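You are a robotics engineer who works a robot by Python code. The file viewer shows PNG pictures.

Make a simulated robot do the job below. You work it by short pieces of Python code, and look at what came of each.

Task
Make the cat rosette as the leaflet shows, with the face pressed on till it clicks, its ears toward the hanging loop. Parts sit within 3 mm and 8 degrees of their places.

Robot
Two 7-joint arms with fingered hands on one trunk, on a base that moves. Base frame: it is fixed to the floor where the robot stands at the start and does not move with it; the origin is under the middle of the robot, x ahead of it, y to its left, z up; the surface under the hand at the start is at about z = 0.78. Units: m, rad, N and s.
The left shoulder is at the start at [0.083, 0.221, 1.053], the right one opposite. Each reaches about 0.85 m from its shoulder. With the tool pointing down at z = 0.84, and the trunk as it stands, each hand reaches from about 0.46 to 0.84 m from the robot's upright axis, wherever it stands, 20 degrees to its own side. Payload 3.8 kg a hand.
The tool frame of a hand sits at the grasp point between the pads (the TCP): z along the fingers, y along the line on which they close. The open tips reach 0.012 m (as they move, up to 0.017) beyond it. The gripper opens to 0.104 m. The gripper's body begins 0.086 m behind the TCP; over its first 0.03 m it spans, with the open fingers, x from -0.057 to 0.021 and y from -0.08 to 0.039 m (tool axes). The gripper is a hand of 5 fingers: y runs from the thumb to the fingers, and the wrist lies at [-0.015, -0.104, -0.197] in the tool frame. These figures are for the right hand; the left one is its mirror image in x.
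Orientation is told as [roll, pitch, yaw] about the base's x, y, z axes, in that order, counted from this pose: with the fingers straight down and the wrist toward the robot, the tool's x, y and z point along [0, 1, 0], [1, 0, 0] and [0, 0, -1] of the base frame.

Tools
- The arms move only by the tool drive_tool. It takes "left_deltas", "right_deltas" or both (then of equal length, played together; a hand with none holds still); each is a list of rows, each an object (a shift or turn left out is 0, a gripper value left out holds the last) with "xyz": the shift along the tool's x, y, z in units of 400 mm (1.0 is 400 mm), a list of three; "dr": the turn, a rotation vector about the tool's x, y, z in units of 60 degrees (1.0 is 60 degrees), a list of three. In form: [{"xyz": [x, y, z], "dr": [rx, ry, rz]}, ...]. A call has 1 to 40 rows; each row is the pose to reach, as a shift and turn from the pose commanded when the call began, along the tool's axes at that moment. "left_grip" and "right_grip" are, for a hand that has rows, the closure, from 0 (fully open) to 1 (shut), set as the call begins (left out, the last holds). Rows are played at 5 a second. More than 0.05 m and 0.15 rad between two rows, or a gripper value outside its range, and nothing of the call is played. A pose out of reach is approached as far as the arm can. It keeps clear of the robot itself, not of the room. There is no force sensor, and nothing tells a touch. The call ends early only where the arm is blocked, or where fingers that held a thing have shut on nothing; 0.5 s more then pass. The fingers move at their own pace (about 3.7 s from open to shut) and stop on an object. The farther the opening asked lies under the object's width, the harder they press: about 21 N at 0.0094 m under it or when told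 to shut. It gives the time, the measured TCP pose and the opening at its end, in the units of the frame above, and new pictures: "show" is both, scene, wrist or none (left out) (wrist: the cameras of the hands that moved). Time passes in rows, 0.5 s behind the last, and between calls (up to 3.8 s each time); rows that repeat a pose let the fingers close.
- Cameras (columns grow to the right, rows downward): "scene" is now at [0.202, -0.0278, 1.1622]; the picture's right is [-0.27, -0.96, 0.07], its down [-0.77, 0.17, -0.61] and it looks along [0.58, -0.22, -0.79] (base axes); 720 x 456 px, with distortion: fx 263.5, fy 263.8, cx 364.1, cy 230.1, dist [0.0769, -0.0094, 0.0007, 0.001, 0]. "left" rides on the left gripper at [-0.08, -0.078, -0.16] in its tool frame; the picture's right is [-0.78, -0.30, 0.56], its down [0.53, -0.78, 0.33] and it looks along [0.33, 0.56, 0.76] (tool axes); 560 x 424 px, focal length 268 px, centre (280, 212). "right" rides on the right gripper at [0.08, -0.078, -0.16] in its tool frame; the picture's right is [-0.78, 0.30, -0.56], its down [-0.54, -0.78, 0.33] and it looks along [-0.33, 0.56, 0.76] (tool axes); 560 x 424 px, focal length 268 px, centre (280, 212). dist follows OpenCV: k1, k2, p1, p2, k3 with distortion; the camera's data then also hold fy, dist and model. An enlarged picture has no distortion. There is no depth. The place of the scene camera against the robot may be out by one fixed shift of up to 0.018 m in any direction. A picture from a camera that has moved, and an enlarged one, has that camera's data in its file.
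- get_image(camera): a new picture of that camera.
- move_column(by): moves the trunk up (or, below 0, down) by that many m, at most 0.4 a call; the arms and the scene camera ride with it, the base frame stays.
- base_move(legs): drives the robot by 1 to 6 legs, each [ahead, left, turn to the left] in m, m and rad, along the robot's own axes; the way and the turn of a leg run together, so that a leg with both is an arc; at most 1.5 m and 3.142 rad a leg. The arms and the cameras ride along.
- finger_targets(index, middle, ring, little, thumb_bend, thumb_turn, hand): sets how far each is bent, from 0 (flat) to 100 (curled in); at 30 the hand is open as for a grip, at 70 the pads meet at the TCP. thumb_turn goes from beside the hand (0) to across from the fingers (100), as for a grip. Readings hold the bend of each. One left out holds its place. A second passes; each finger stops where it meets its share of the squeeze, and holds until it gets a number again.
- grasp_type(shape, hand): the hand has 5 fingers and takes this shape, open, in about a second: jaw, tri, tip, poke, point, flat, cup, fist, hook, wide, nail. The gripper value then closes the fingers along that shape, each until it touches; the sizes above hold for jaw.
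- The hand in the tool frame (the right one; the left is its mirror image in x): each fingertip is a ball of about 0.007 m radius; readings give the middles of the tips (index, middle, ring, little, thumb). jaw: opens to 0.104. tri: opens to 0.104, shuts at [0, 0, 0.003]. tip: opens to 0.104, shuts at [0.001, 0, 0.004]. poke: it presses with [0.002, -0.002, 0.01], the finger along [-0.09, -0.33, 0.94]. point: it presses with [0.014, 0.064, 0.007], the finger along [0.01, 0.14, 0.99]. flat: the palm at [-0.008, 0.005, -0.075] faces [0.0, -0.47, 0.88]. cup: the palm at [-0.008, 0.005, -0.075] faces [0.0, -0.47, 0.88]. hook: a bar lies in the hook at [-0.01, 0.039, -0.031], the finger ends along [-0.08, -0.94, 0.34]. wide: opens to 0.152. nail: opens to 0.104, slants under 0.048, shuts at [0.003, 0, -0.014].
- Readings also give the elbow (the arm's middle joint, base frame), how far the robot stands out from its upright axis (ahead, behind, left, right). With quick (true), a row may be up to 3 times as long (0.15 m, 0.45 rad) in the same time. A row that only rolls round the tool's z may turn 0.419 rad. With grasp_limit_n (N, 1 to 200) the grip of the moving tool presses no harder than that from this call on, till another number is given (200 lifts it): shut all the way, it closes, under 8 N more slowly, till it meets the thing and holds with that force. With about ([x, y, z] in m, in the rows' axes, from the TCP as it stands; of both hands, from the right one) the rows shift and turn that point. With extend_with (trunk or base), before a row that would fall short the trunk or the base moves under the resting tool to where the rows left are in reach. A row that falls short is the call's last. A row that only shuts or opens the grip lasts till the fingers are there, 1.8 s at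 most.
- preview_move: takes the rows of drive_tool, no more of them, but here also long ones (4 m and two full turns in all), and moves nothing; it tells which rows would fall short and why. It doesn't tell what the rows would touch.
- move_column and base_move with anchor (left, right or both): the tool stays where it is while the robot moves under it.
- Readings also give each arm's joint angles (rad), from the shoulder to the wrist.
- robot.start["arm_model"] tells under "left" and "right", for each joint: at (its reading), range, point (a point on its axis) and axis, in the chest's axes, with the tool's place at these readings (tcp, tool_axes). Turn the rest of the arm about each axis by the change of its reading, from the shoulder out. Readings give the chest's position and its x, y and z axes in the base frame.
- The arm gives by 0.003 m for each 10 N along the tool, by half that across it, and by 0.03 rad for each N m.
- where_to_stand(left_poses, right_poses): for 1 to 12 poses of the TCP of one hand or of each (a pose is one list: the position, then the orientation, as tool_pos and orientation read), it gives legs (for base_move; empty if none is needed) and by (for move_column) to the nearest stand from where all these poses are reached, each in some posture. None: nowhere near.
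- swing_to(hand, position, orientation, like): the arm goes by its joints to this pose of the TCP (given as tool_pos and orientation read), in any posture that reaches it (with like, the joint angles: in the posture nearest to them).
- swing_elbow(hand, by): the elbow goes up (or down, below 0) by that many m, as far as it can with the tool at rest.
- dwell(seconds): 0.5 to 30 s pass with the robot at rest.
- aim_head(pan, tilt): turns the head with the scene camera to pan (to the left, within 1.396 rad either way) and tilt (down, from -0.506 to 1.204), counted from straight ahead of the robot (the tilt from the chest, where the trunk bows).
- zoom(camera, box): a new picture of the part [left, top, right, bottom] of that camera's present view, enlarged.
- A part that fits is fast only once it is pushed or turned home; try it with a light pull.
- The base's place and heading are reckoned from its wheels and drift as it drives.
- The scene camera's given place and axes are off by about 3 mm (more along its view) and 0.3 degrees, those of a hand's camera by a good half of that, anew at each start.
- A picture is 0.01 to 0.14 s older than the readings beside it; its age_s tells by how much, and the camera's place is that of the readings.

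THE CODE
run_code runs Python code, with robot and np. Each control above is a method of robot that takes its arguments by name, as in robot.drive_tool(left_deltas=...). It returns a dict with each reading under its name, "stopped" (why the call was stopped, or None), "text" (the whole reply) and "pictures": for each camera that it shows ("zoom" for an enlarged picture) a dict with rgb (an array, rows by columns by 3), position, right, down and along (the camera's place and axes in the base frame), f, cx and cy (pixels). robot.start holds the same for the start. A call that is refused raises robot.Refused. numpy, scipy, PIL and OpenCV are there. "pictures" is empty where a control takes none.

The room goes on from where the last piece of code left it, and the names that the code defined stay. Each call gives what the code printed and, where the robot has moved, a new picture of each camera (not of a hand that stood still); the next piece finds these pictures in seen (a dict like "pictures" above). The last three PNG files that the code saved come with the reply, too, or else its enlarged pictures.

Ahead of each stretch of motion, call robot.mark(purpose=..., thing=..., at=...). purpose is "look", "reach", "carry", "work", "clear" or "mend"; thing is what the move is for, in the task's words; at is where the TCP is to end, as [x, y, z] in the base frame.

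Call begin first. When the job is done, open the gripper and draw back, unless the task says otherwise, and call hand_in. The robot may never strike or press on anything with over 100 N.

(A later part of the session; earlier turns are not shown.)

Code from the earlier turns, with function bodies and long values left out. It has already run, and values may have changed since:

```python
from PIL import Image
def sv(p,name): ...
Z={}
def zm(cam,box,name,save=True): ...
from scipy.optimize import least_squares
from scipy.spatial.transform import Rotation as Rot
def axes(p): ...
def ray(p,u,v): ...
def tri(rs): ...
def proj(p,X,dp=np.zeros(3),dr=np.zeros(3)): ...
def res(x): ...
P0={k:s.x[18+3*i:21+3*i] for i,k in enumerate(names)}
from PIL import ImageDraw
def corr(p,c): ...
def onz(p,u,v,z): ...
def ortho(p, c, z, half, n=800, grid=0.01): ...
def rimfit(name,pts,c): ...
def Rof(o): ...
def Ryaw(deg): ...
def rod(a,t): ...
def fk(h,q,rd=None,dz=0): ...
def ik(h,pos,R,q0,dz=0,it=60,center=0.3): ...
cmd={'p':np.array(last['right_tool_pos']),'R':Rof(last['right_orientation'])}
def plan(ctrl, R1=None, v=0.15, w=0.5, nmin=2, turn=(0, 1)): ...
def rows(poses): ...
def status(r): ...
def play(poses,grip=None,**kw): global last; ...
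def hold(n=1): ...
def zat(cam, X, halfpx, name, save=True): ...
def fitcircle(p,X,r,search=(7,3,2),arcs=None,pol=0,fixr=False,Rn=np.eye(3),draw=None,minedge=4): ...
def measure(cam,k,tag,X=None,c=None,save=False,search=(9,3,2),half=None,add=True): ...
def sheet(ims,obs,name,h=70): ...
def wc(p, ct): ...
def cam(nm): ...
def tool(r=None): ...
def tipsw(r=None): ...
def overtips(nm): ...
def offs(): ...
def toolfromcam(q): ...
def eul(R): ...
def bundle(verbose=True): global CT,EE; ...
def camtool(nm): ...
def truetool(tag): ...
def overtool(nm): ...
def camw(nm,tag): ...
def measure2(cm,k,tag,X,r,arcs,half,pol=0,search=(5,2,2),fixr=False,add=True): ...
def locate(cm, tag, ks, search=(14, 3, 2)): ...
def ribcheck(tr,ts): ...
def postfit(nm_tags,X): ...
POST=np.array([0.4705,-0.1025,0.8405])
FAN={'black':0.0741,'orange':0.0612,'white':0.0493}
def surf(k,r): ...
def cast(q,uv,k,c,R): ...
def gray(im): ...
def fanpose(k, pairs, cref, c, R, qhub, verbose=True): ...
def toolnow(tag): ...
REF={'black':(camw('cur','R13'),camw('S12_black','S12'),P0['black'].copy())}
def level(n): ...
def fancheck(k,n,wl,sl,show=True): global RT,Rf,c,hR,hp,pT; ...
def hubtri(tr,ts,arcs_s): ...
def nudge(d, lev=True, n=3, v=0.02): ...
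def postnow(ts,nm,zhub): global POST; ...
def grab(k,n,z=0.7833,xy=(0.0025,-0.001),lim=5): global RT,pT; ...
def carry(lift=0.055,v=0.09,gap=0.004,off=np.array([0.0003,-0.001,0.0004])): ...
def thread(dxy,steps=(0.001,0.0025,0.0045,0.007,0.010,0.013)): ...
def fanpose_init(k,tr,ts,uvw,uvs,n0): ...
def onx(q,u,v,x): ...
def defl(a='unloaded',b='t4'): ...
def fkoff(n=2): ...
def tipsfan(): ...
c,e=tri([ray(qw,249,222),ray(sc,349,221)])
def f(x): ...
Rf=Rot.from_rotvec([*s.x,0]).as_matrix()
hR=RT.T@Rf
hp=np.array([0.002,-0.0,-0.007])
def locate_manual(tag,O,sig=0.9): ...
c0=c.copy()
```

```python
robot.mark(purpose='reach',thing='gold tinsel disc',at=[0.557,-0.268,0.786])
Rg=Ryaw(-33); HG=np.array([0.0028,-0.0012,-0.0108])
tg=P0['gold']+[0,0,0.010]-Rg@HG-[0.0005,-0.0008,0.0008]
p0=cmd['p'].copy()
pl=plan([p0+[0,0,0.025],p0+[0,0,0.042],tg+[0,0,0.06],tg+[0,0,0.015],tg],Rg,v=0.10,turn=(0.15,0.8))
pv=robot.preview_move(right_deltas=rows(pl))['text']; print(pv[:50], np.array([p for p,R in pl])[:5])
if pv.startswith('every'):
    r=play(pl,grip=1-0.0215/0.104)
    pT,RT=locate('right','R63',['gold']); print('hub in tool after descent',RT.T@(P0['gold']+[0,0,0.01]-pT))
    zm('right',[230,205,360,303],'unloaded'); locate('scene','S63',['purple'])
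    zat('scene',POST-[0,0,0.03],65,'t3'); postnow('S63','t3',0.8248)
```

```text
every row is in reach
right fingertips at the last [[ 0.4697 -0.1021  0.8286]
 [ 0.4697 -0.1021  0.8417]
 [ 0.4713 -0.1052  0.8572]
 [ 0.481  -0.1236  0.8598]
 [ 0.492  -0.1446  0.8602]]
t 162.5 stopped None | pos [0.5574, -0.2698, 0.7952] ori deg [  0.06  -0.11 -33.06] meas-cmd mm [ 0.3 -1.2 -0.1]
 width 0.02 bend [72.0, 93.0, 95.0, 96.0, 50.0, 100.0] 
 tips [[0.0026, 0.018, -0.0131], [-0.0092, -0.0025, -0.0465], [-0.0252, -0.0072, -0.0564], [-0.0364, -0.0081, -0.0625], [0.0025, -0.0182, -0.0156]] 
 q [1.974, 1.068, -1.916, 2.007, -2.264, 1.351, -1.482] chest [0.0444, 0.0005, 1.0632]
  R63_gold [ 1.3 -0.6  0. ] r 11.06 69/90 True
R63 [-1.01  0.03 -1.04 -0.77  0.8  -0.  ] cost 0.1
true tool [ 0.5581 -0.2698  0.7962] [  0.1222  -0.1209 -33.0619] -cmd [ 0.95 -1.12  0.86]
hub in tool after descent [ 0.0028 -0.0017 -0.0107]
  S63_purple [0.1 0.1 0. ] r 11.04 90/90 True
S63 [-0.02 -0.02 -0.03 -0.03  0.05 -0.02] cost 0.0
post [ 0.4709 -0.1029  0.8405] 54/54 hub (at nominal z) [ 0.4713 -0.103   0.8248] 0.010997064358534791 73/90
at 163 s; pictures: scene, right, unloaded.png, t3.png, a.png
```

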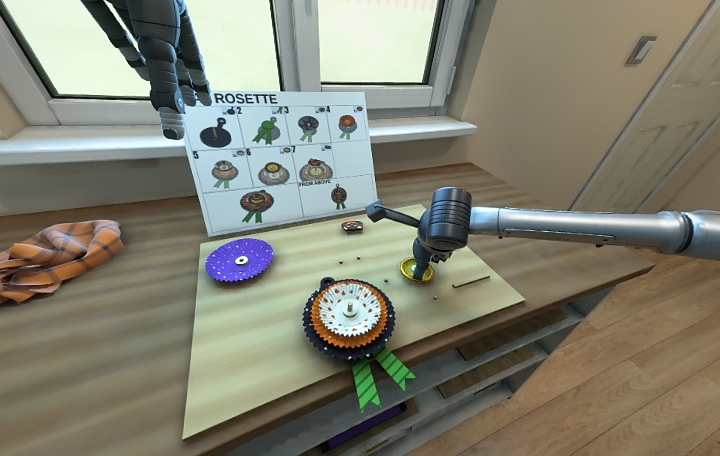

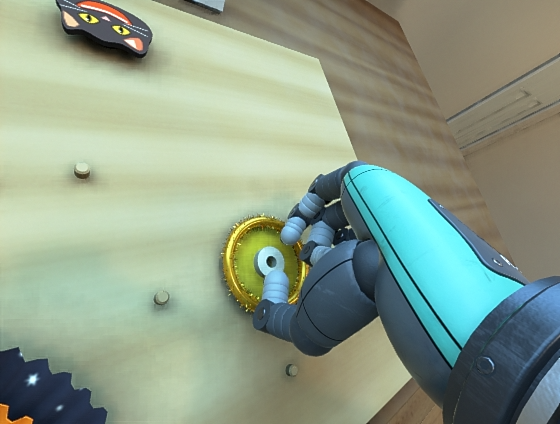

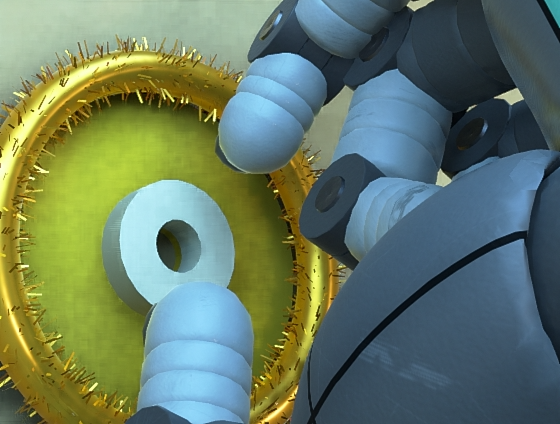

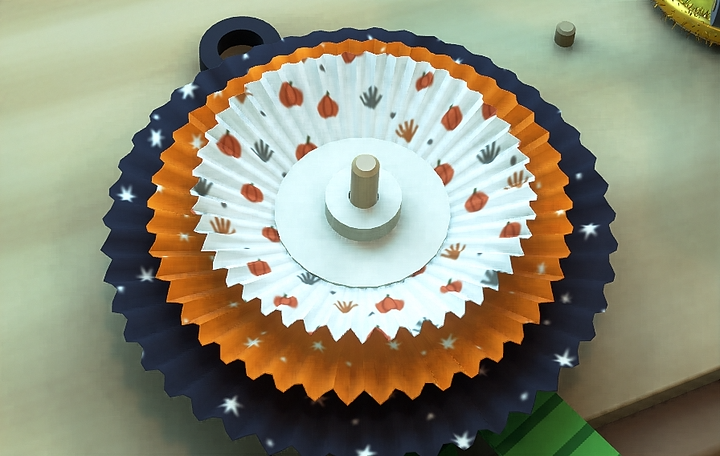

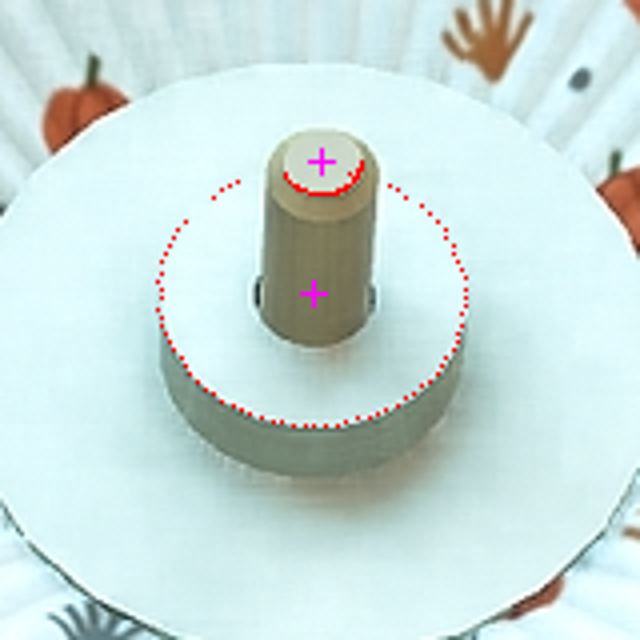

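```python
FAN['gold']=0.041
_surf=surf
def surf(k,r): return np.full(np.shape(r),-0.001) if k=='gold' else _surf(k,r)
zm('right',[195,195,355,316],'ref_gold',False)
REF['gold']=(camw('ref_gold','R63'),camw('S61_gold','S61'),P0['gold'].copy())
sh=cmd['R']@[0,-0.0008,0]
r=play(plan([cmd['p']+sh+[0,0,-0.003],cmd['p']+sh+[0,0,-0.011]],v=0.015))
def goldcheck(n,scene=True,show=True):
    global pT,RT,c,Rf,hp,hR
    tr,ts='R%d'%n,'S%d'%n
    pT,RT=toolnow(tr); locate('scene',ts,['purple'])
    zm('right',[195,190,365,319],'t5',False); zat('scene',pT+RT@hp,60,'t3',show); zm('right',[230,205,360,303],'t4',show)
    pr=[(REF['gold'][0],camw('t5',tr))]+([(REF['gold'][1],camw('t3',ts))] if scene else [])
    c,Rf=fanpose('gold',pr,REF['gold'][2],pT+RT@hp,RT@hR,camw('t4',tr))
    hp=RT.T@(c-pT); hR=RT.T@Rf
    print('in tool',hp,'normal',hR[:,2],'\nhole bottom - post top mm',(1000*(c-0.008*Rf[:,2]-POST)).round(2))
    print('hub radius',fitcircle(camw('t4',tr),c,0.011,pol=-1,Rn=Rf,search=(5,3,2))[1:])
hp=np.array([0.0028,-0.001,-0.010]); hR=RT.T
goldcheck(64); tipsfan(); fkoff()
```

```text
t 163.8 stopped None | pos [0.5583, -0.2674, 0.7878] ori deg [  0.17  -0.29 -33.12] meas-cmd mm [1.8 0.8 3.5]
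 width 0.0214 bend [72.0, 93.0, 95.0, 96.0, 50.0, 100.0] 
 tips [[0.0037, 0.0182, -0.014], [-0.0092, -0.0025, -0.0465], [-0.0252, -0.0072, -0.0564], [-0.0364, -0.0081, -0.0625], [0.0025, -0.0182, -0.0156]] 
 q [1.976, 1.054, -1.95, 1.998, -2.278, 1.328, -1.456] chest [0.0423, -0.0006, 1.0651]
  S64_purple [0.1 0.  0. ] r 11.03 90/90 True
S64 [-0.02 -0.01 -0.02 -0.02  0.04 -0.01] cost 0.0
gold centre [ 0.5586 -0.2653  0.7969] euler [-0.19 -0.06  0.8 ] matches [42, 5] median res 0.07 hub 90/90 [-0.  0.]
in tool [ 0.0023 -0.001  -0.009 ] normal [ 0.0064  0.0021 -1.    ] 
hole bottom - post top mm [  87.66 -162.39  -51.56]
hub radius (np.float64(0.010999681835133515), array([210.8129, 232.9616]), '75/90')
tip in fan frame: r 0.0192 z 0.0050 az -30
tip in fan frame: r 0.0118 z 0.0374 az -132
tip in fan frame: r 0.0173 z 0.0065 az 146
162.5 fk-cmd [ 1.7 -0.2  1.1] [  0.13  -0.17 -33.03]
163.8 fk-cmd [ 1.5 -0.5  4.8] [  0.3   -0.3  -33.08]
at 164 s; pictures: scene, right, t3.png, t4.png
```

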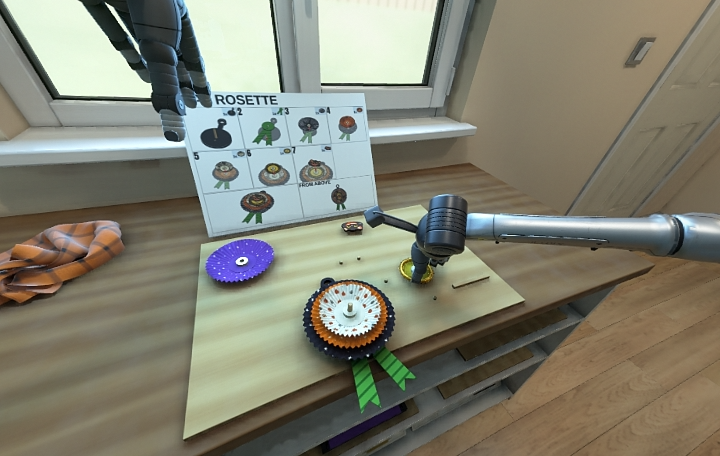

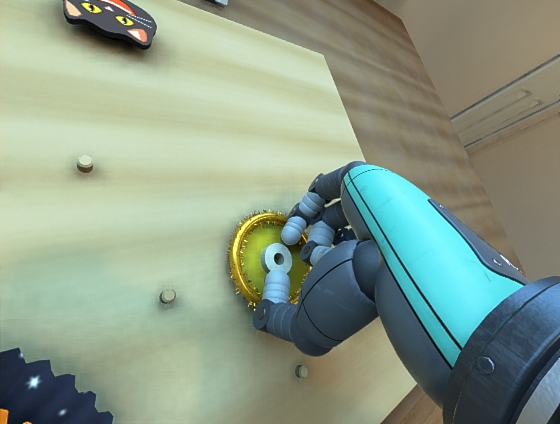

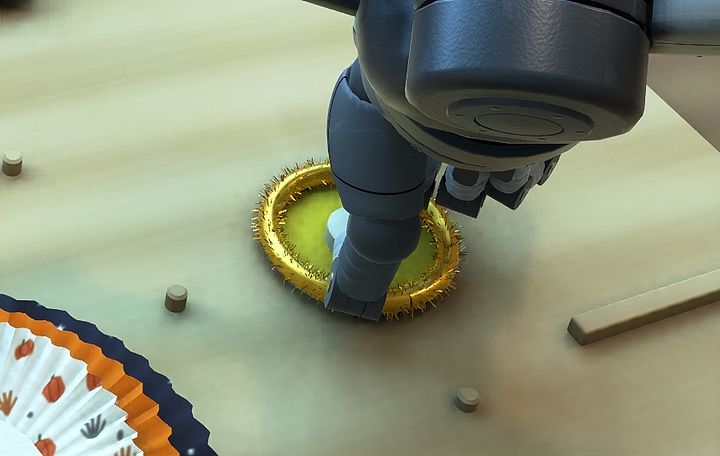

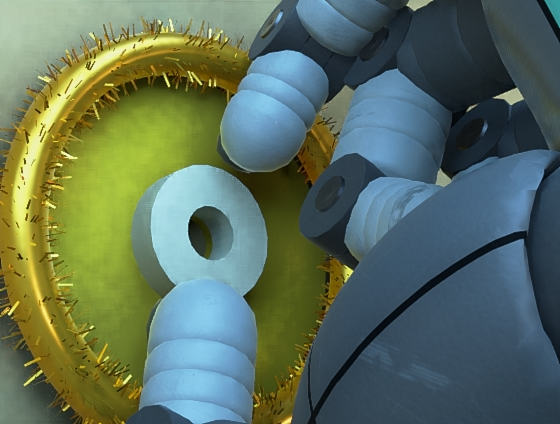

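```python
p0=cmd['p'].copy(); R_=cmd['R']
r=play([(p0+[0,0,0.0018],R_)],grasp_limit_n=5)
r=robot.finger_targets(index=76,thumb_bend=73,hand='right'); last=r; status(r)
hp=np.array([0.0025,-0.001,-0.0075]); goldcheck(65,show=False); tipsfan(); sv(Z['t4'],'t1.png')
p,R,_,_=fk('right',r['right_joint angles'],r); print((p-cmd['p'])*1000)
```

```text
t 164.5 stopped None | pos [0.5583, -0.2675, 0.7875] ori deg [  0.17  -0.06 -33.12] meas-cmd mm [1.8 0.7 1.4]
 width 0.0224 bend [72.0, 93.0, 95.0, 96.0, 50.0, 100.0] 
 tips [[0.0017, 0.0181, -0.0137], [-0.0092, -0.0025, -0.0465], [-0.0252, -0.0072, -0.0564], [-0.0364, -0.0081, -0.0625], [0.0029, -0.0187, -0.0152]] 
 q [1.977, 1.058, -1.95, 2.004, -2.276, 1.332, -1.459] chest [0.0428, -0.0007, 1.0649]
t 165.8 stopped None | pos [0.5574, -0.2687, 0.7889] ori deg [  0.17  -0.06 -33.12] meas-cmd mm [ 0.9 -0.5  2.8]
 width 0.017 bend [72.0, 93.0, 95.0, 96.0, 50.0, 100.0] 
 tips [[0.0042, 0.0146, -0.0122], [-0.0092, -0.0025, -0.0465], [-0.0252, -0.0072, -0.0564], [-0.0364, -0.0081, -0.0625], [0.0014, -0.0173, -0.0132]] 
 q [1.977, 1.056, -1.948, 2.0, -2.274, 1.332, -1.459] chest [0.0425, -0.0006, 1.065]
  S65_purple [ 0.1 -0.   0. ] r 11.03 90/90 True
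S65 [-0.02  0.02 -0.02  0.02  0.04  0.03] cost 0.0
gold centre [ 0.5576 -0.2662  0.797 ] euler [-0.03  0.05  1.4 ] matches [39, 4] median res 0.13 hub 90/90 [0.  0.1]
in tool [ 0.0023 -0.0013 -0.0082] normal [ 0.0038  0.0025 -1.    ] 
hole bottom - post top mm [  86.67 -163.26  -51.47]
hub radius (np.float64(0.010989387674072646), array([207.1595, 235.7997]), '68/90')
tip in fan frame: r 0.0160 z 0.0040 az -28
tip in fan frame: r 0.0118 z 0.0382 az -130
tip in fan frame: r 0.0160 z 0.0050 az 149
[ 0.6767 -0.8209  3.4355]
at 166 s; pictures: scene, right, t1.png
```

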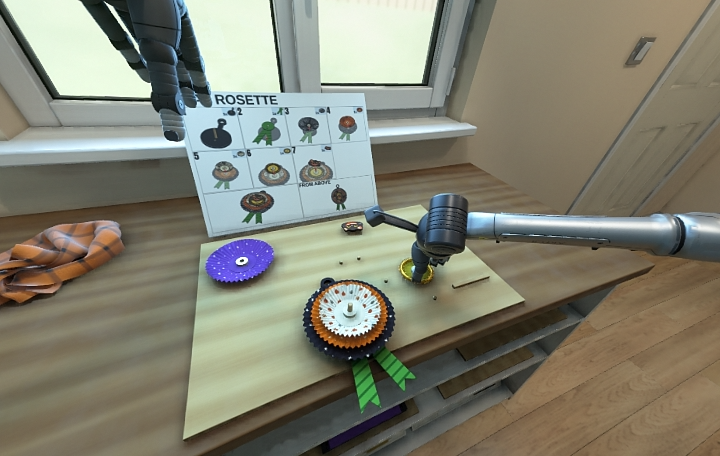

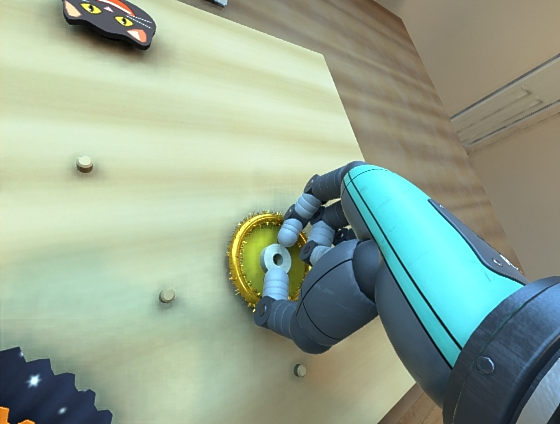

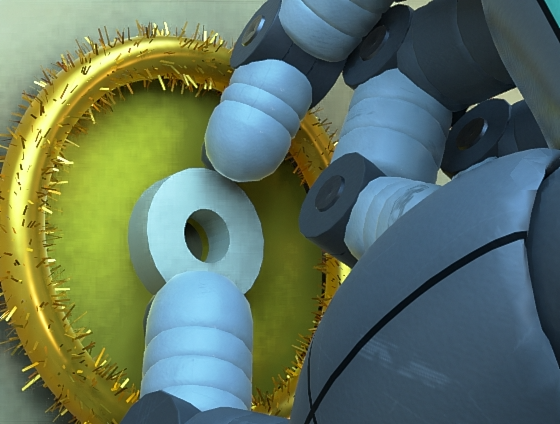

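```python
p0=cmd['p'].copy(); R_=cmd['R']
r=play([(p0+[0,0,-0.0012],R_)]*6,grip=1.0,grasp_limit_n=5)
if r['stopped']: cmd['p'],cmd['R']=tool()
goldcheck(66,show=False); tipsfan(); fkoff(1); sv(Z['t4'],'t1.png')
T=np.array(r['right_fingertips']); gap=T[0,1]-T[4,1]; print('gap',gap, hp[2]-T[4,2])
if not r['stopped'] and 0.027<gap<0.033 and hp[2]-T[4,2]<0.0058:
    robot.mark(purpose='carry',thing='gold tinsel disc',at=[0.470,-0.105,0.826])
    p0=cmd['p'].copy()
    r=play([(p0+[0,0,dz],R_) for dz in (0.001,0.002,0.0035,0.0055,0.009,0.013,0.016)])
    if r['stopped']: cmd['p'],cmd['R']=tool()
    try: goldcheck(67); tipsfan()
    except Exception as e: print(e)
```

```text
t 167.4 stopped None | pos [0.5587, -0.2685, 0.7883] ori deg [  0.17  -0.17 -33.12] meas-cmd mm [ 2.2 -0.3  3.4]
 width 0.0146 bend [73.0, 99.0, 100.0, 100.0, 50.0, 100.0] 
 tips [[0.0035, 0.0139, -0.0136], [-0.0096, -0.0025, -0.0556], [-0.0257, -0.007, -0.0632], [-0.0356, -0.0058, -0.0693], [0.0014, -0.0173, -0.0132]] 
 q [1.976, 1.056, -1.95, 2.0, -2.276, 1.332, -1.457] chest [0.0425, -0.0006, 1.065]
  S66_purple [ 0.1 -0.1  0. ] r 11.03 90/90 True
S66 [-0.03  0.03 -0.02  0.03  0.05  0.04] cost 0.0
gold centre [ 0.5578 -0.2657  0.797 ] euler [-0.37 -0.26 -1.04] matches [41, 5] median res 0.16 hub 90/90 [-0.1 -0.2]
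in tool [ 0.0017 -0.0019 -0.0083] normal [ 0.006  -0.0049 -1.    ] 
hole bottom - post top mm [  86.87 -162.8   -51.5 ]
hub radius (np.float64(0.011009443837850545), array([209.4272, 241.0057]), '68/90')
tip in fan frame: r 0.0159 z 0.0053 az -26
tip in fan frame: r 0.0116 z 0.0473 az -124
tip in fan frame: r 0.0154 z 0.0050 az 149
167.4 fk-cmd [ 0.3 -1.2  3.7] [  0.11  -0.16 -33.2 ]
gap 0.0312 0.004944180770903337
t 169.2 stopped None | pos [0.5566, -0.2699, 0.7989] ori deg [  0.06  -0.06 -33.12] meas-cmd mm [ 0.1 -1.7 -2. ]
 width 0.0144 bend [73.0, 100.0, 100.0, 100.0, 50.0, 100.0] 
 tips [[0.0035, 0.0139, -0.0136], [-0.009, -0.0027, -0.0577], [-0.0251, -0.0049, -0.0642], [-0.0372, -0.0057, -0.0686], [0.0014, -0.0173, -0.0132]] 
 q [1.995, 1.068, -1.932, 2.012, -2.251, 1.353, -1.478] chest [0.0428, -0.0008, 1.065]
  S67_purple [ 0.  -0.1  0. ] r 11.03 90/90 True
S67 [-0.01  0.03 -0.01  0.03  0.02  0.04] cost 0.0
gold centre [ 0.5563 -0.2669  0.8084] euler [ 0.41  0.13 -0.22] matches [34, 8] median res 0.11 hub 90/90 [0.1 0. ]
in tool [ 0.0016 -0.0021 -0.0085] normal [-0.0028  0.0073 -1.    ] 
hole bottom - post top mm [  85.33 -163.9   -40.08]
hub radius (np.float64(0.011001138303354448), array([210.031 , 241.7416]), '66/90')
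tip in fan frame: r 0.0160 z 0.0052 az -26
tip in fan frame: r 0.0105 z 0.0493 az -128
tip in fan frame: r 0.0153 z 0.0046 az 148
at 169 s; pictures: scene, right, t1.png, t3.png, t4.png
```

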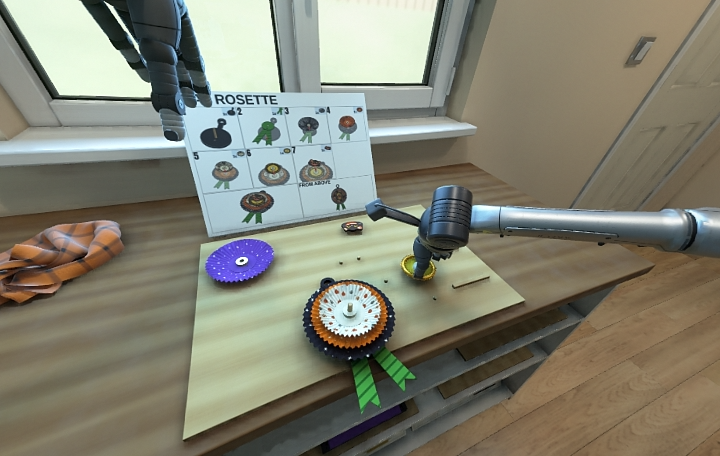

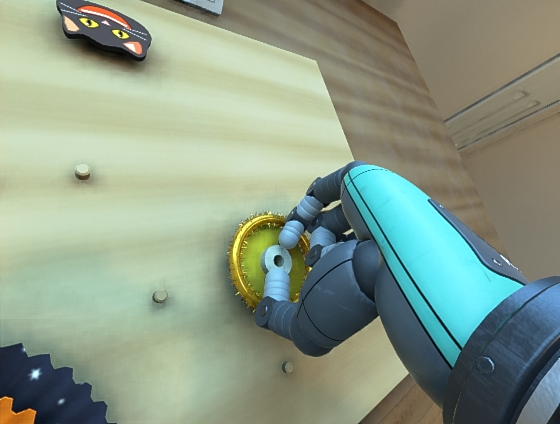

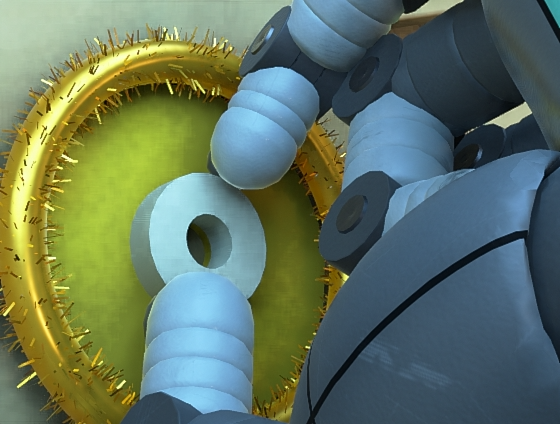

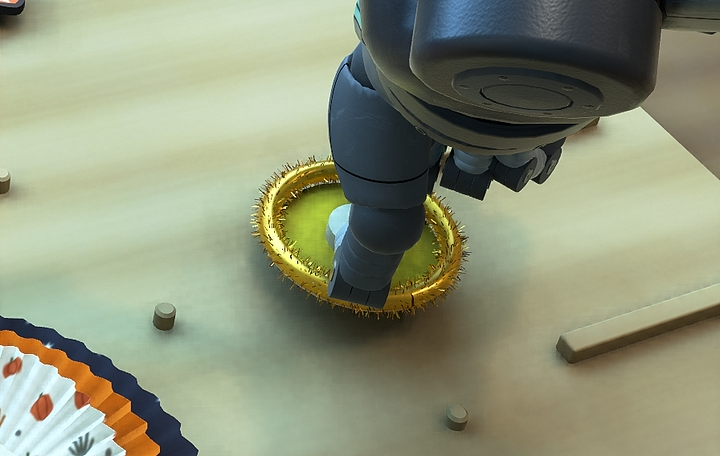

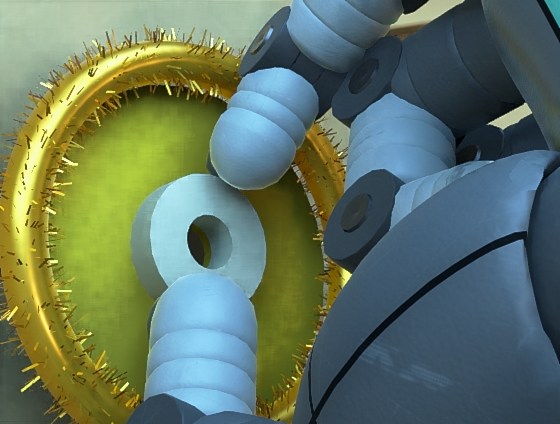

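```python
import inspect
robot.mark(purpose="carry",thing="gold tinsel disc",at=[float(POST[0]),float(POST[1]),0.826])
carry(lift=0.055,v=0.085,gap=0.006)
goldcheck(68,scene=False)
```

```text
every row is in reach
right fingertips at the last pose, as 
t 172.6 stopped None | pos [0.4722, -0.1046, 0.8453] ori deg [ -0.34  -0.29 -33.12] meas-cmd mm [ 0.7 -0.1 -0.3]
 width 0.0144 bend [73.0, 100.0, 100.0, 100.0, 50.0, 100.0] 
 tips [[0.0035, 0.0139, -0.0136], [-0.009, -0.0027, -0.0577], [-0.0251, -0.0049, -0.0642], [-0.0372, -0.0057, -0.0686], [0.0014, -0.0173, -0.0132]] 
 q [2.039, 0.667, -1.81, 2.196, -2.059, 1.721, -1.054] chest [0.0424, -0.0001, 1.0643]
  S68_purple [0.1 0.  0. ] r 11.03 90/90 True
S68 [-0.01 -0.01 -0.02 -0.01  0.03 -0.01] cost 0.0
gold centre [ 0.4722 -0.1022  0.854 ] euler [ 0.21  0.2  -0.14] matches [19] median res 0.05 hub 87/90 [0. 0.]
in tool [ 0.0016 -0.002  -0.0084] normal [-0.0069  0.011  -0.9999] 
hole bottom - post top mm [1.26 0.73 5.51]
hub radius (np.float64(0.01104341239210867), array([210.169 , 241.7706]), '63/90')
at 173 s; pictures: scene, right, t3.png, t4.png
```

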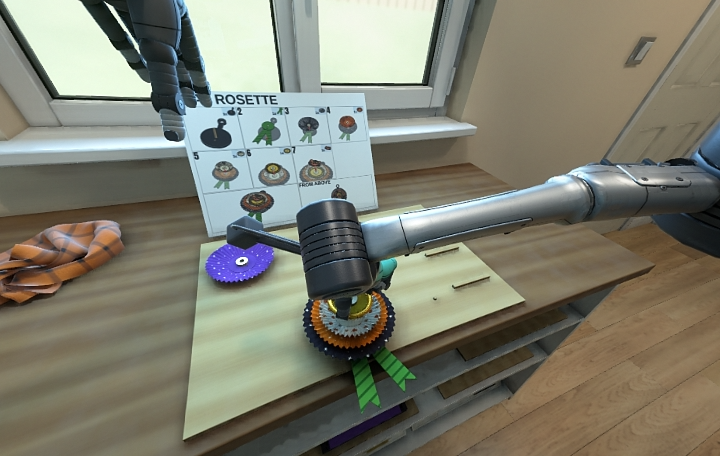

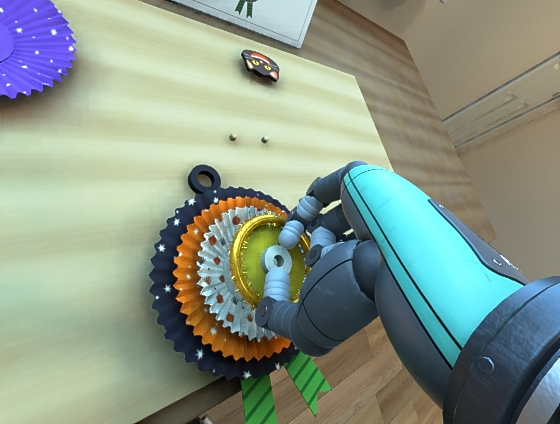

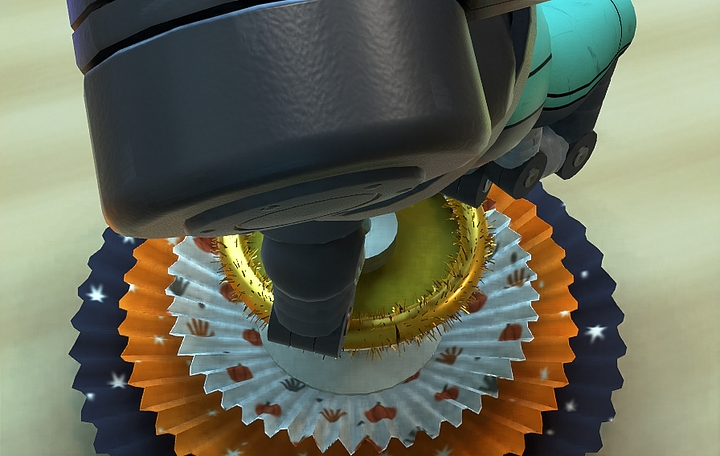

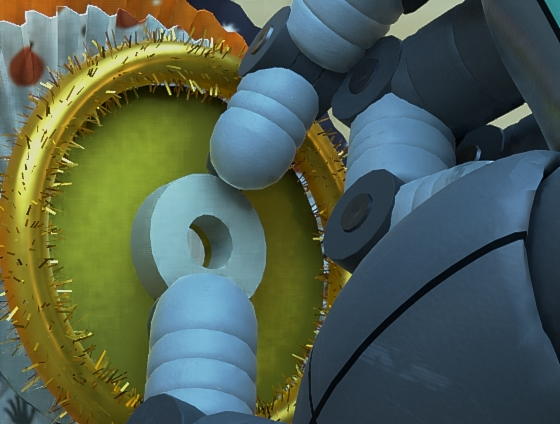

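```python
print({k:v for k,v in P0.items()})
zat('right',(P0['peg4']+P0['peg5'])/2,30,'pg68',True); zat('right',P0['nose'],30,'face_R68',True)
for nm,ks in [('pg68',['peg4','peg5']),('face_R68',['eyeL','eyeR','nose'])]:
    for k in ks: print(k,proj(camw(nm,'R68'),P0[k]))
```

```text
{'white': array([ 0.6925, -0.0564,  0.7969]), 'black': array([ 0.7031, -0.2844,  0.7969]), 'orange': array([0.4871, 0.0458, 0.7969]), 'gold': array([ 0.5582, -0.2664,  0.7969]), 'rib_c': array([ 0.5998, -0.3523,  0.7998]), 'rib_s': array([ 0.582 , -0.3547,  0.7998]), 'nose': array([ 0.7255, -0.1674,  0.8016]), 'eyeL': array([ 0.721 , -0.1584,  0.801 ]), 'eyeR': array([ 0.721 , -0.1761,  0.8006]), 'loop': array([ 0.5577, -0.0803,  0.7968]), 'peg1': array([ 0.5328, -0.102 ,  0.7954]), 'peg2': array([ 0.5122, -0.152 ,  0.7956]), 'peg3': array([ 0.5453, -0.1945,  0.7954]), 'peg4': array([ 0.6122, -0.1177,  0.7956]), 'peg5': array([ 0.6179, -0.1577,  0.7953]), 'peg6': array([ 0.4873, -0.2711,  0.7935]), 'post': array([ 0.4693, -0.1017,  0.8405]), 'base': array([ 0.4693, -0.1017,  0.7968]), 'purple': array([0.6514, 0.0743, 0.7969]), 'orangeh': array([0.4871, 0.0458, 0.7969])}
peg4 [132.4498 184.918 ]
peg5 [426.4395 209.7028]
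eyeL [231.9013 201.7483]
eyeR [342.1359 249.1524]
nose [286.5802 196.076 ]
at 173 s; pictures: pg68.png, face_R68.png
```

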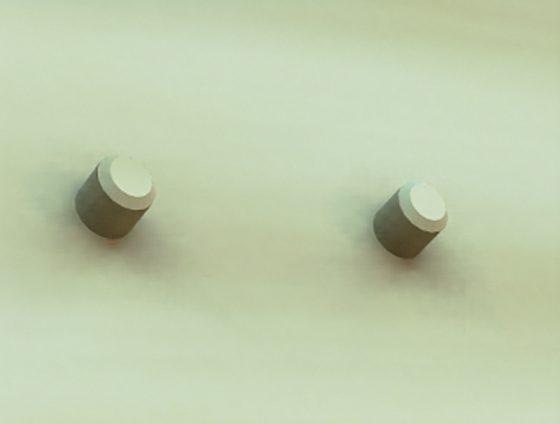

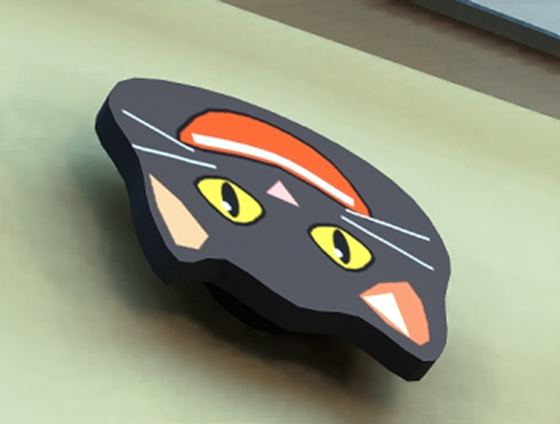

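```python
pT,RT=locate_manual('R68',[('pg68','peg4',np.array([130.5,176.5])),('pg68','peg5',np.array([427,201])),('face_R68','eyeL',np.array([230,200.5])),('face_R68','eyeR',np.array([341,247.5]))],sig=2.0)
c=pT+RT@hp; Rf=RT@hR
print(c, (1000*(c-0.008*Rf[:,2]-POST)).round(2), Rf[:,2])
sc=camw('t3','S68'); im=Image.fromarray(sc['rgb']); d=ImageDraw.Draw(im)
for dz in (0,):
    for a in np.radians(np.arange(0,360,6)):
        u,v=proj(sc,c+np.array([0.011*np.cos(a),0.011*np.sin(a),dz])); d.point((u-0.5,v-0.5),fill=(255,0,0))
im.crop((300,170,460,300)).resize((800,650),Image.BICUBIC).save('a.png')
qw=camw('t4','R68'); im=Image.fromarray(qw['rgb']); d=ImageDraw.Draw(im)
for X,r in [(POST,0.0028),(POST-[0,0,0.0012],0.004),(np.r_[POST[:2],0.8248],0.011)]:
    for a in np.radians(np.arange(0,360,10)):
        u,v=proj(qw,X+np.array([r*np.cos(a),r*np.sin(a),0])); d.point((u-0.5,v-0.5),fill=(255,0,0))
im.crop((60,160,300,340)).resize((960,720),Image.BICUBIC).save('b.png')
```

```text
R68 [-0.84  0.07  0.07 -0.09 -0.1  -0.01] [ 0.5  1.3 -0.9  1.7  0.4 -1.4  0.  -1.2 -1.7  0.1  0.1 -0.1 -0.1 -0. ]
true tool [ 0.4722 -0.1047  0.8457] [ -0.3312  -0.3589 -33.0974] [ 0.73 -0.23  0.07]
[ 0.4714 -0.1022  0.8541] [0.43 0.79 5.59] [ 0.0033 -0.0035  1.    ]
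at 173 s; pictures: a.png, b.png
```

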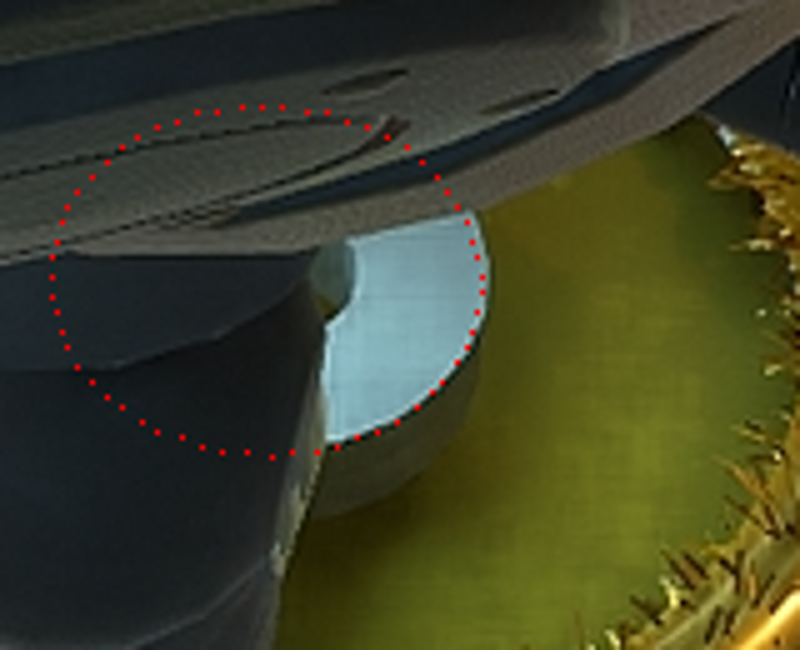

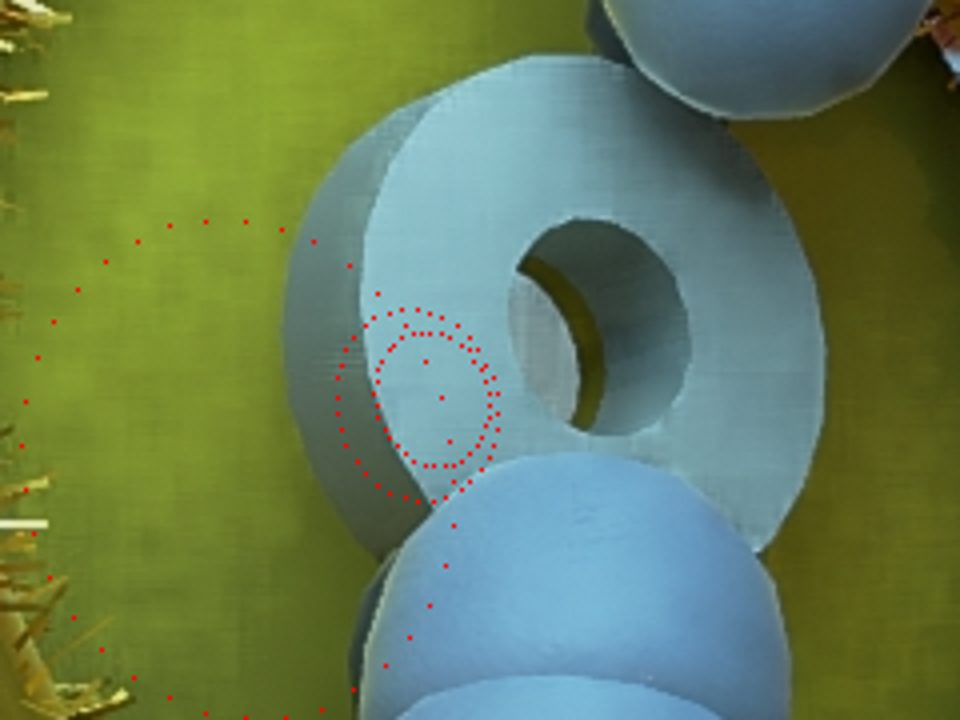

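```python
nudge([-0.0005,-0.0006,-0.0042],lev=False)
goldcheck(69,scene=False)
sc=camw('t3','S69'); im=Image.fromarray(sc['rgb'])
print(fitcircle(sc,c,0.011,pol=-1,fixr=True,arcs=[(190,265)],search=(6,3,2),draw=im))
im.crop((300,170,460,300)).resize((800,650),Image.BICUBIC).save('a.png')
```

```text
t 173.4 stopped None | pos [0.4726, -0.1054, 0.841] ori deg [ -0.34  -0.46 -33.06] meas-cmd mm [ 1.6 -0.3 -0.4]
 width 0.0144 bend [73.0, 100.0, 100.0, 100.0, 50.0, 100.0] 
 tips [[0.0035, 0.0139, -0.0136], [-0.009, -0.0027, -0.0577], [-0.0251, -0.0049, -0.0642], [-0.0372, -0.0057, -0.0686], [0.0014, -0.0173, -0.0132]] 
 q [2.032, 0.667, -1.815, 2.197, -2.068, 1.717, -1.049] chest [0.0423, -0.0002, 1.0643]
  S69_purple [ 0.  -0.1  0. ] r 11.04 90/90 True
S69 [-0.02  0.03 -0.01  0.03  0.02  0.04] cost 0.0
gold centre [ 0.4715 -0.1028  0.851 ] euler [ 0.18  0.09 -0.12] matches [22] median res 0.04 hub 90/90 [0. 0.]
in tool [ 0.0017 -0.0021 -0.0084] normal [-0.007   0.0101 -0.9999] 
hole bottom - post top mm [0.61 0.13 2.51]
hub radius (np.float64(0.011037681026114396), array([210.1768, 241.7414]), '64/90')
(array([ 0.4711, -0.1026,  0.851 ]), 0.011, array([354.8636, 228.2906]), '25/25')
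at 173 s; pictures: scene, right, t3.png, t4.png, a.png
```

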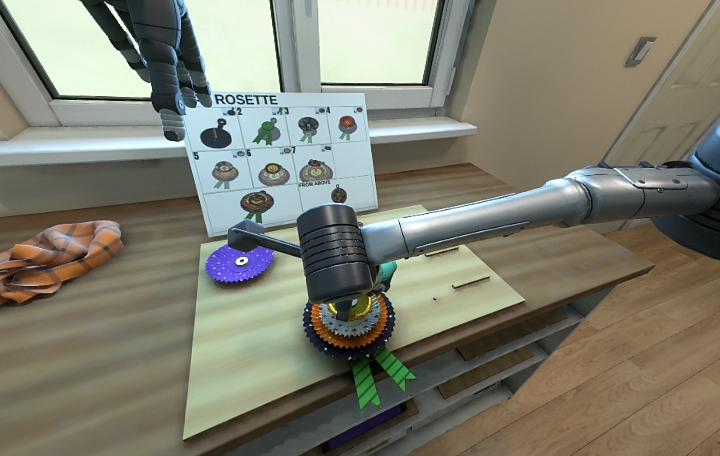

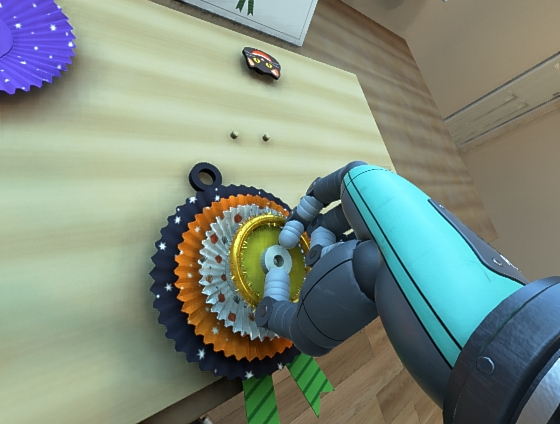

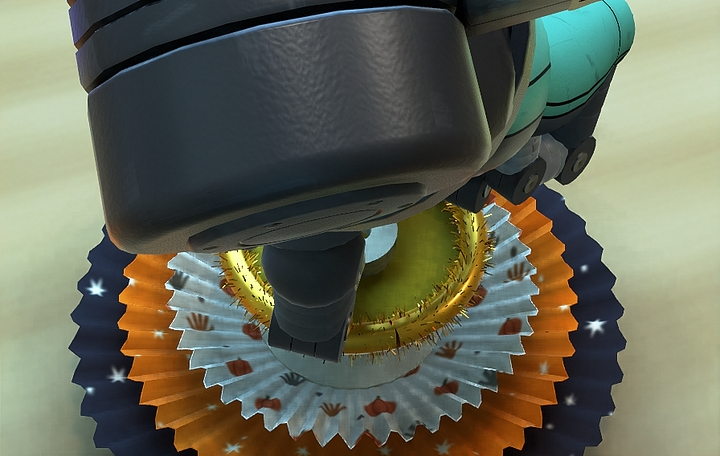

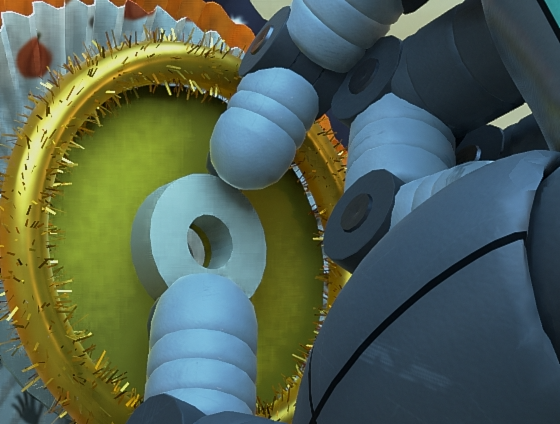

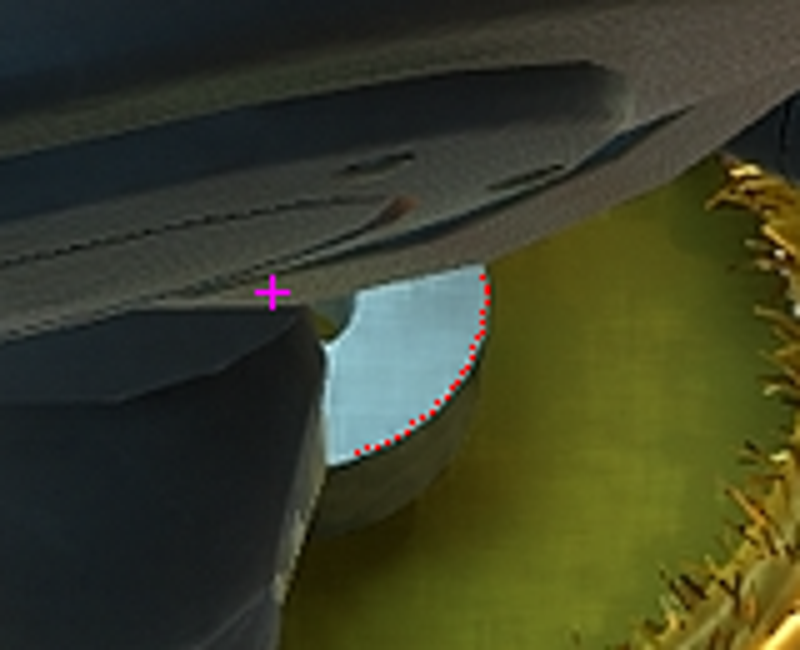

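```python
zat('right',(P0['peg4']+P0['peg5'])/2,30,'pg69',False); zat('right',P0['nose'],30,'face_R69',False)
import cv2
def tm(a,uv,b,guess,h=30,s=25):
    A=Z[a]['rgb']; B=Z[b]['rgb']; u,v=int(round(uv[0])),int(round(uv[1])); T=A[v-h:v+h,u-h:u+h]
    gu,gv=int(round(guess[0])),int(round(guess[1])); S=B[gv-h-s:gv+h+s,gu-h-s:gu+h+s]
    M=cv2.matchTemplate(S,T,cv2.TM_CCOEFF_NORMED); _,m,_,(x,y)=cv2.minMaxLoc(M)
    dx=0.5*(M[y,x-1]-M[y,x+1])/(M[y,x-1]-2*M[y,x]+M[y,x+1]); dy=0.5*(M[y-1,x]-M[y+1,x])/(M[y-1,x]-2*M[y,x]+M[y+1,x])
    return np.array([gu-s+x+dx+uv[0]-u,gv-s+y+dy+uv[1]-v])
O68=[('pg68','peg4',np.array([130.5,176.5])),('pg68','peg5',np.array([427,201])),('face_R68','eyeL',np.array([230,200.5])),('face_R68','eyeR',np.array([341,247.5]))]
O=[(nm.replace('68','69'),k,tm(nm,uv,nm.replace('68','69'),proj(camw(nm.replace('68','69'),'R69'),P0[k]))) for nm,k,uv in O68]
print(O)
pT,RT=locate_manual('R69',O,sig=2.0); c=pT+RT@hp; print(c)
qw=camw('t4','R69'); w=fitcircle(qw,c,0.011,pol=-1,Rn=Rf,search=(5,3,2))
s=fitcircle(sc,c,0.011,pol=-1,fixr=True,arcs=[(190,265)],search=(6,3,2))
X,e=tri([ray(qw,*w[2]),ray(sc,*s[2])]); print(X,e,(1000*(X-[0,0,0.008]-POST)).round(2))
```

```text
[('pg69', 'peg4', array([132.6505, 183.6257])), ('pg69', 'peg5', array([430.7774, 210.2218])), ('face_R69', 'eyeL', array([232.106, 206.029])), ('face_R69', 'eyeR', array([342.9339, 253.8512]))]
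R69 [-0.79  0.43 -0.28  0.25  0.09  0.15] [ 0.4  1.1 -1.1  1.5  0.2 -1.3  0.1 -0.9 -1.6  0.9 -0.6  0.3  0.1  0.2]
true tool [ 0.4716 -0.1049  0.8423] [ -0.2888  -0.3987 -33.0695] [0.62 0.16 0.85]
[ 0.4708 -0.1023  0.8507]
[ 0.4709 -0.1024  0.851 ] [np.float64(0.25), np.float64(0.25)] [-0.05  0.48  2.47]
at 173 s; pictures: 968_zoom.png, 970_zoom.png
```

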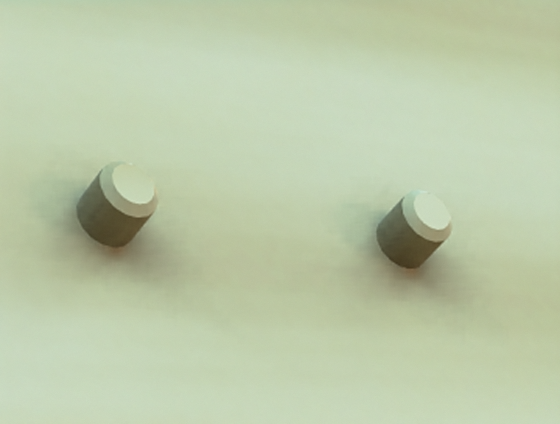

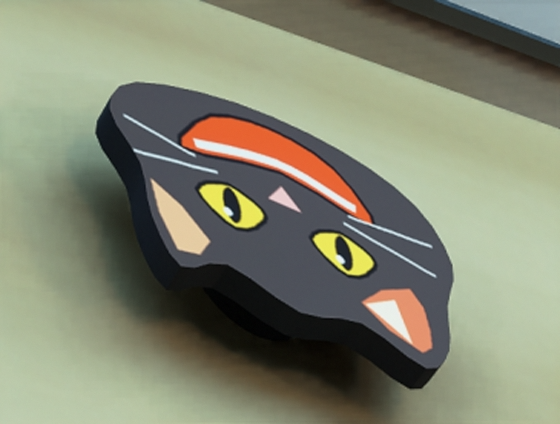

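```python
thread([0.0,-0.0004],steps=(0.0012,0.003,0.005,0.0075,0.0105,0.0135,0.016))
goldcheck(70,scene=False)
```

```text
t 175.1 stopped None | pos [0.4721, -0.1061, 0.826] ori deg [ -0.34  -0.23 -33.06] meas-cmd mm [ 1.1 -0.6  0.6]
 width 0.0144 bend [73.0, 100.0, 100.0, 100.0, 50.0, 100.0] 
 tips [[0.0035, 0.0139, -0.0136], [-0.009, -0.0027, -0.0577], [-0.0251, -0.0049, -0.0642], [-0.0372, -0.0057, -0.0686], [0.0014, -0.0173, -0.0132]] 
 q [2.005, 0.661, -1.841, 2.196, -2.107, 1.702, -1.03] chest [0.0424, -0.0002, 1.0643]
  S70_purple [ 0.1 -0.1  0. ] r 11.08 34/90 False
S70 [0. 0. 0. 0. 0. 0.] cost 0.0
gold centre [ 0.4708 -0.1033  0.8346] euler [ 0.25  0.01 -0.03] matches [19] median res 0.05 hub 58/90 [-0.  0.]
in tool [ 0.0016 -0.002  -0.0083] normal [-0.0083  0.0072 -0.9999] 
hole bottom - post top mm [ -0.1   -0.35 -13.95]
hub radius (np.float64(0.011047083945844237), array([210.1719, 241.797 ]), '64/90')
at 175 s; pictures: scene, right, t3.png, t4.png
```

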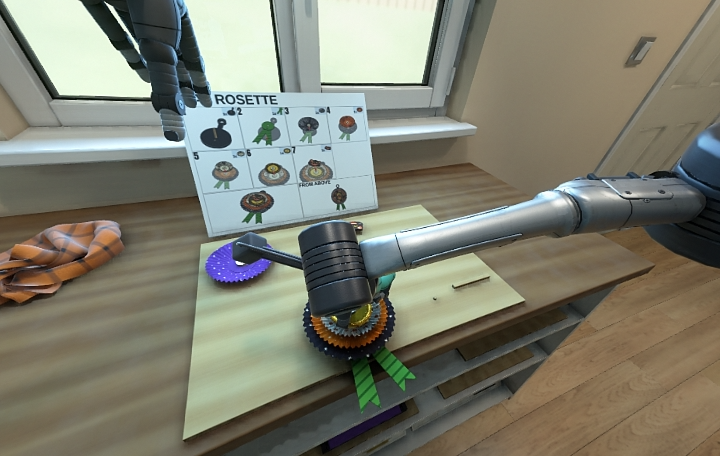

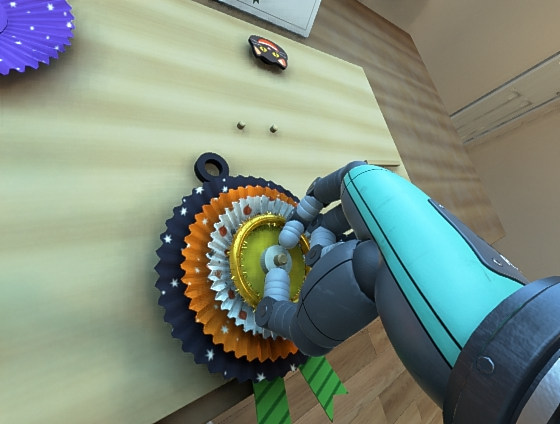

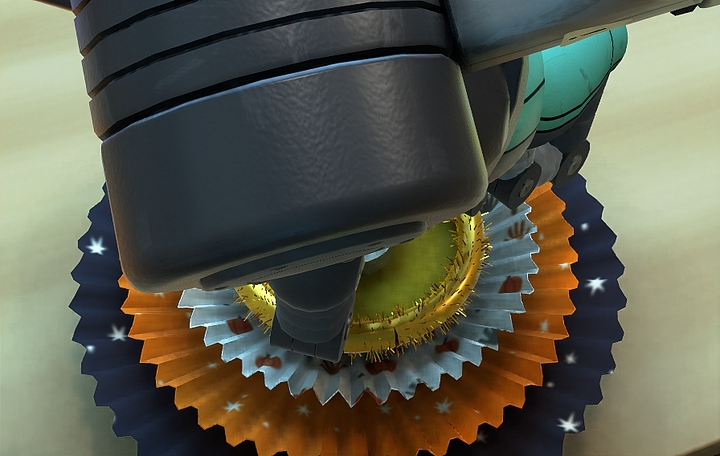

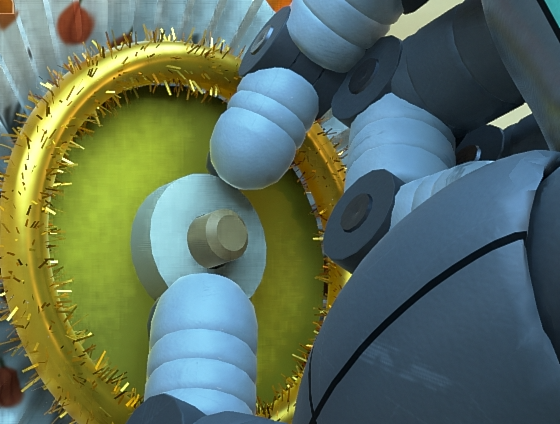

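```python
zat('right',P0['nose'],32,'face_R70',True)
zm('scene',[225,140,365,229],'leaf70',True)
print([k for k in Z if 'face' in k], list(EE.keys()))
```

```text
['s_face', 'r_face', 'l_face', 's2_face', 'face_R60', 'face_R68', 'face_R69', 'face_R70'] ['L0', 'R0', 'R1', 'R2', 'R3', 'R4', 'S0', 'S1', 'S3', 'S4', 'R5', 'S5', 'R6', 'S6', 'R7', 'S7', 'R8', 'S8', 'R9', 'S9', 'R10', 'S10', 'R11', 'S12', 'R13', 'R14', 'R15', 'S15', 'R16', 'S16', 'R17', 'S17', 'R18', 'S18', 'R19', 'S19', 'R20', 'S20', 'R21', 'S21', 'R22', 'S22', 'R23', 'S23', 'R24', 'S24', 'R25', 'S25', 'R26', 'S26', 'R27', 'S27', 'R28', 'S28', 'R29', 'S29', 'R30', 'S30', 'R31', 'S31', 'S32', 'R33', 'R34', 'S34', 'S35', 'R35', 'R36', 'S36', 'R37', 'S37', 'R38', 'S38', 'R39', 'S39', 'R40', 'S40', 'R41', 'S41', 'R42', 'S42', 'R43', 'S43', 'S44', 'R44', 'R45', 'R46', 'S46', 'R47', 'S47', 'R48', 'S48', 'R49', 'S49', 'R50', 'S50', 'R51', 'S51', 'R52', 'S52', 'R53', 'S53', 'R54', 'S54', 'R55', 'S55', 'R56', 'S56', 'R57', 'S57', 'R58', 'S58', 'R59', 'S59', 'R60', 'S60', 'R61', 'S61', 'R62', 'S62', 'R63', 'S63', 'R64', 'S64', 'R65', 'S65', 'R66', 'S66', 'R67', 'S67', 'R68', 'S68', 'R69', 'S69', 'R70', 'S70']
at 175 s; pictures: face_R70.png, leaf70.png
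```

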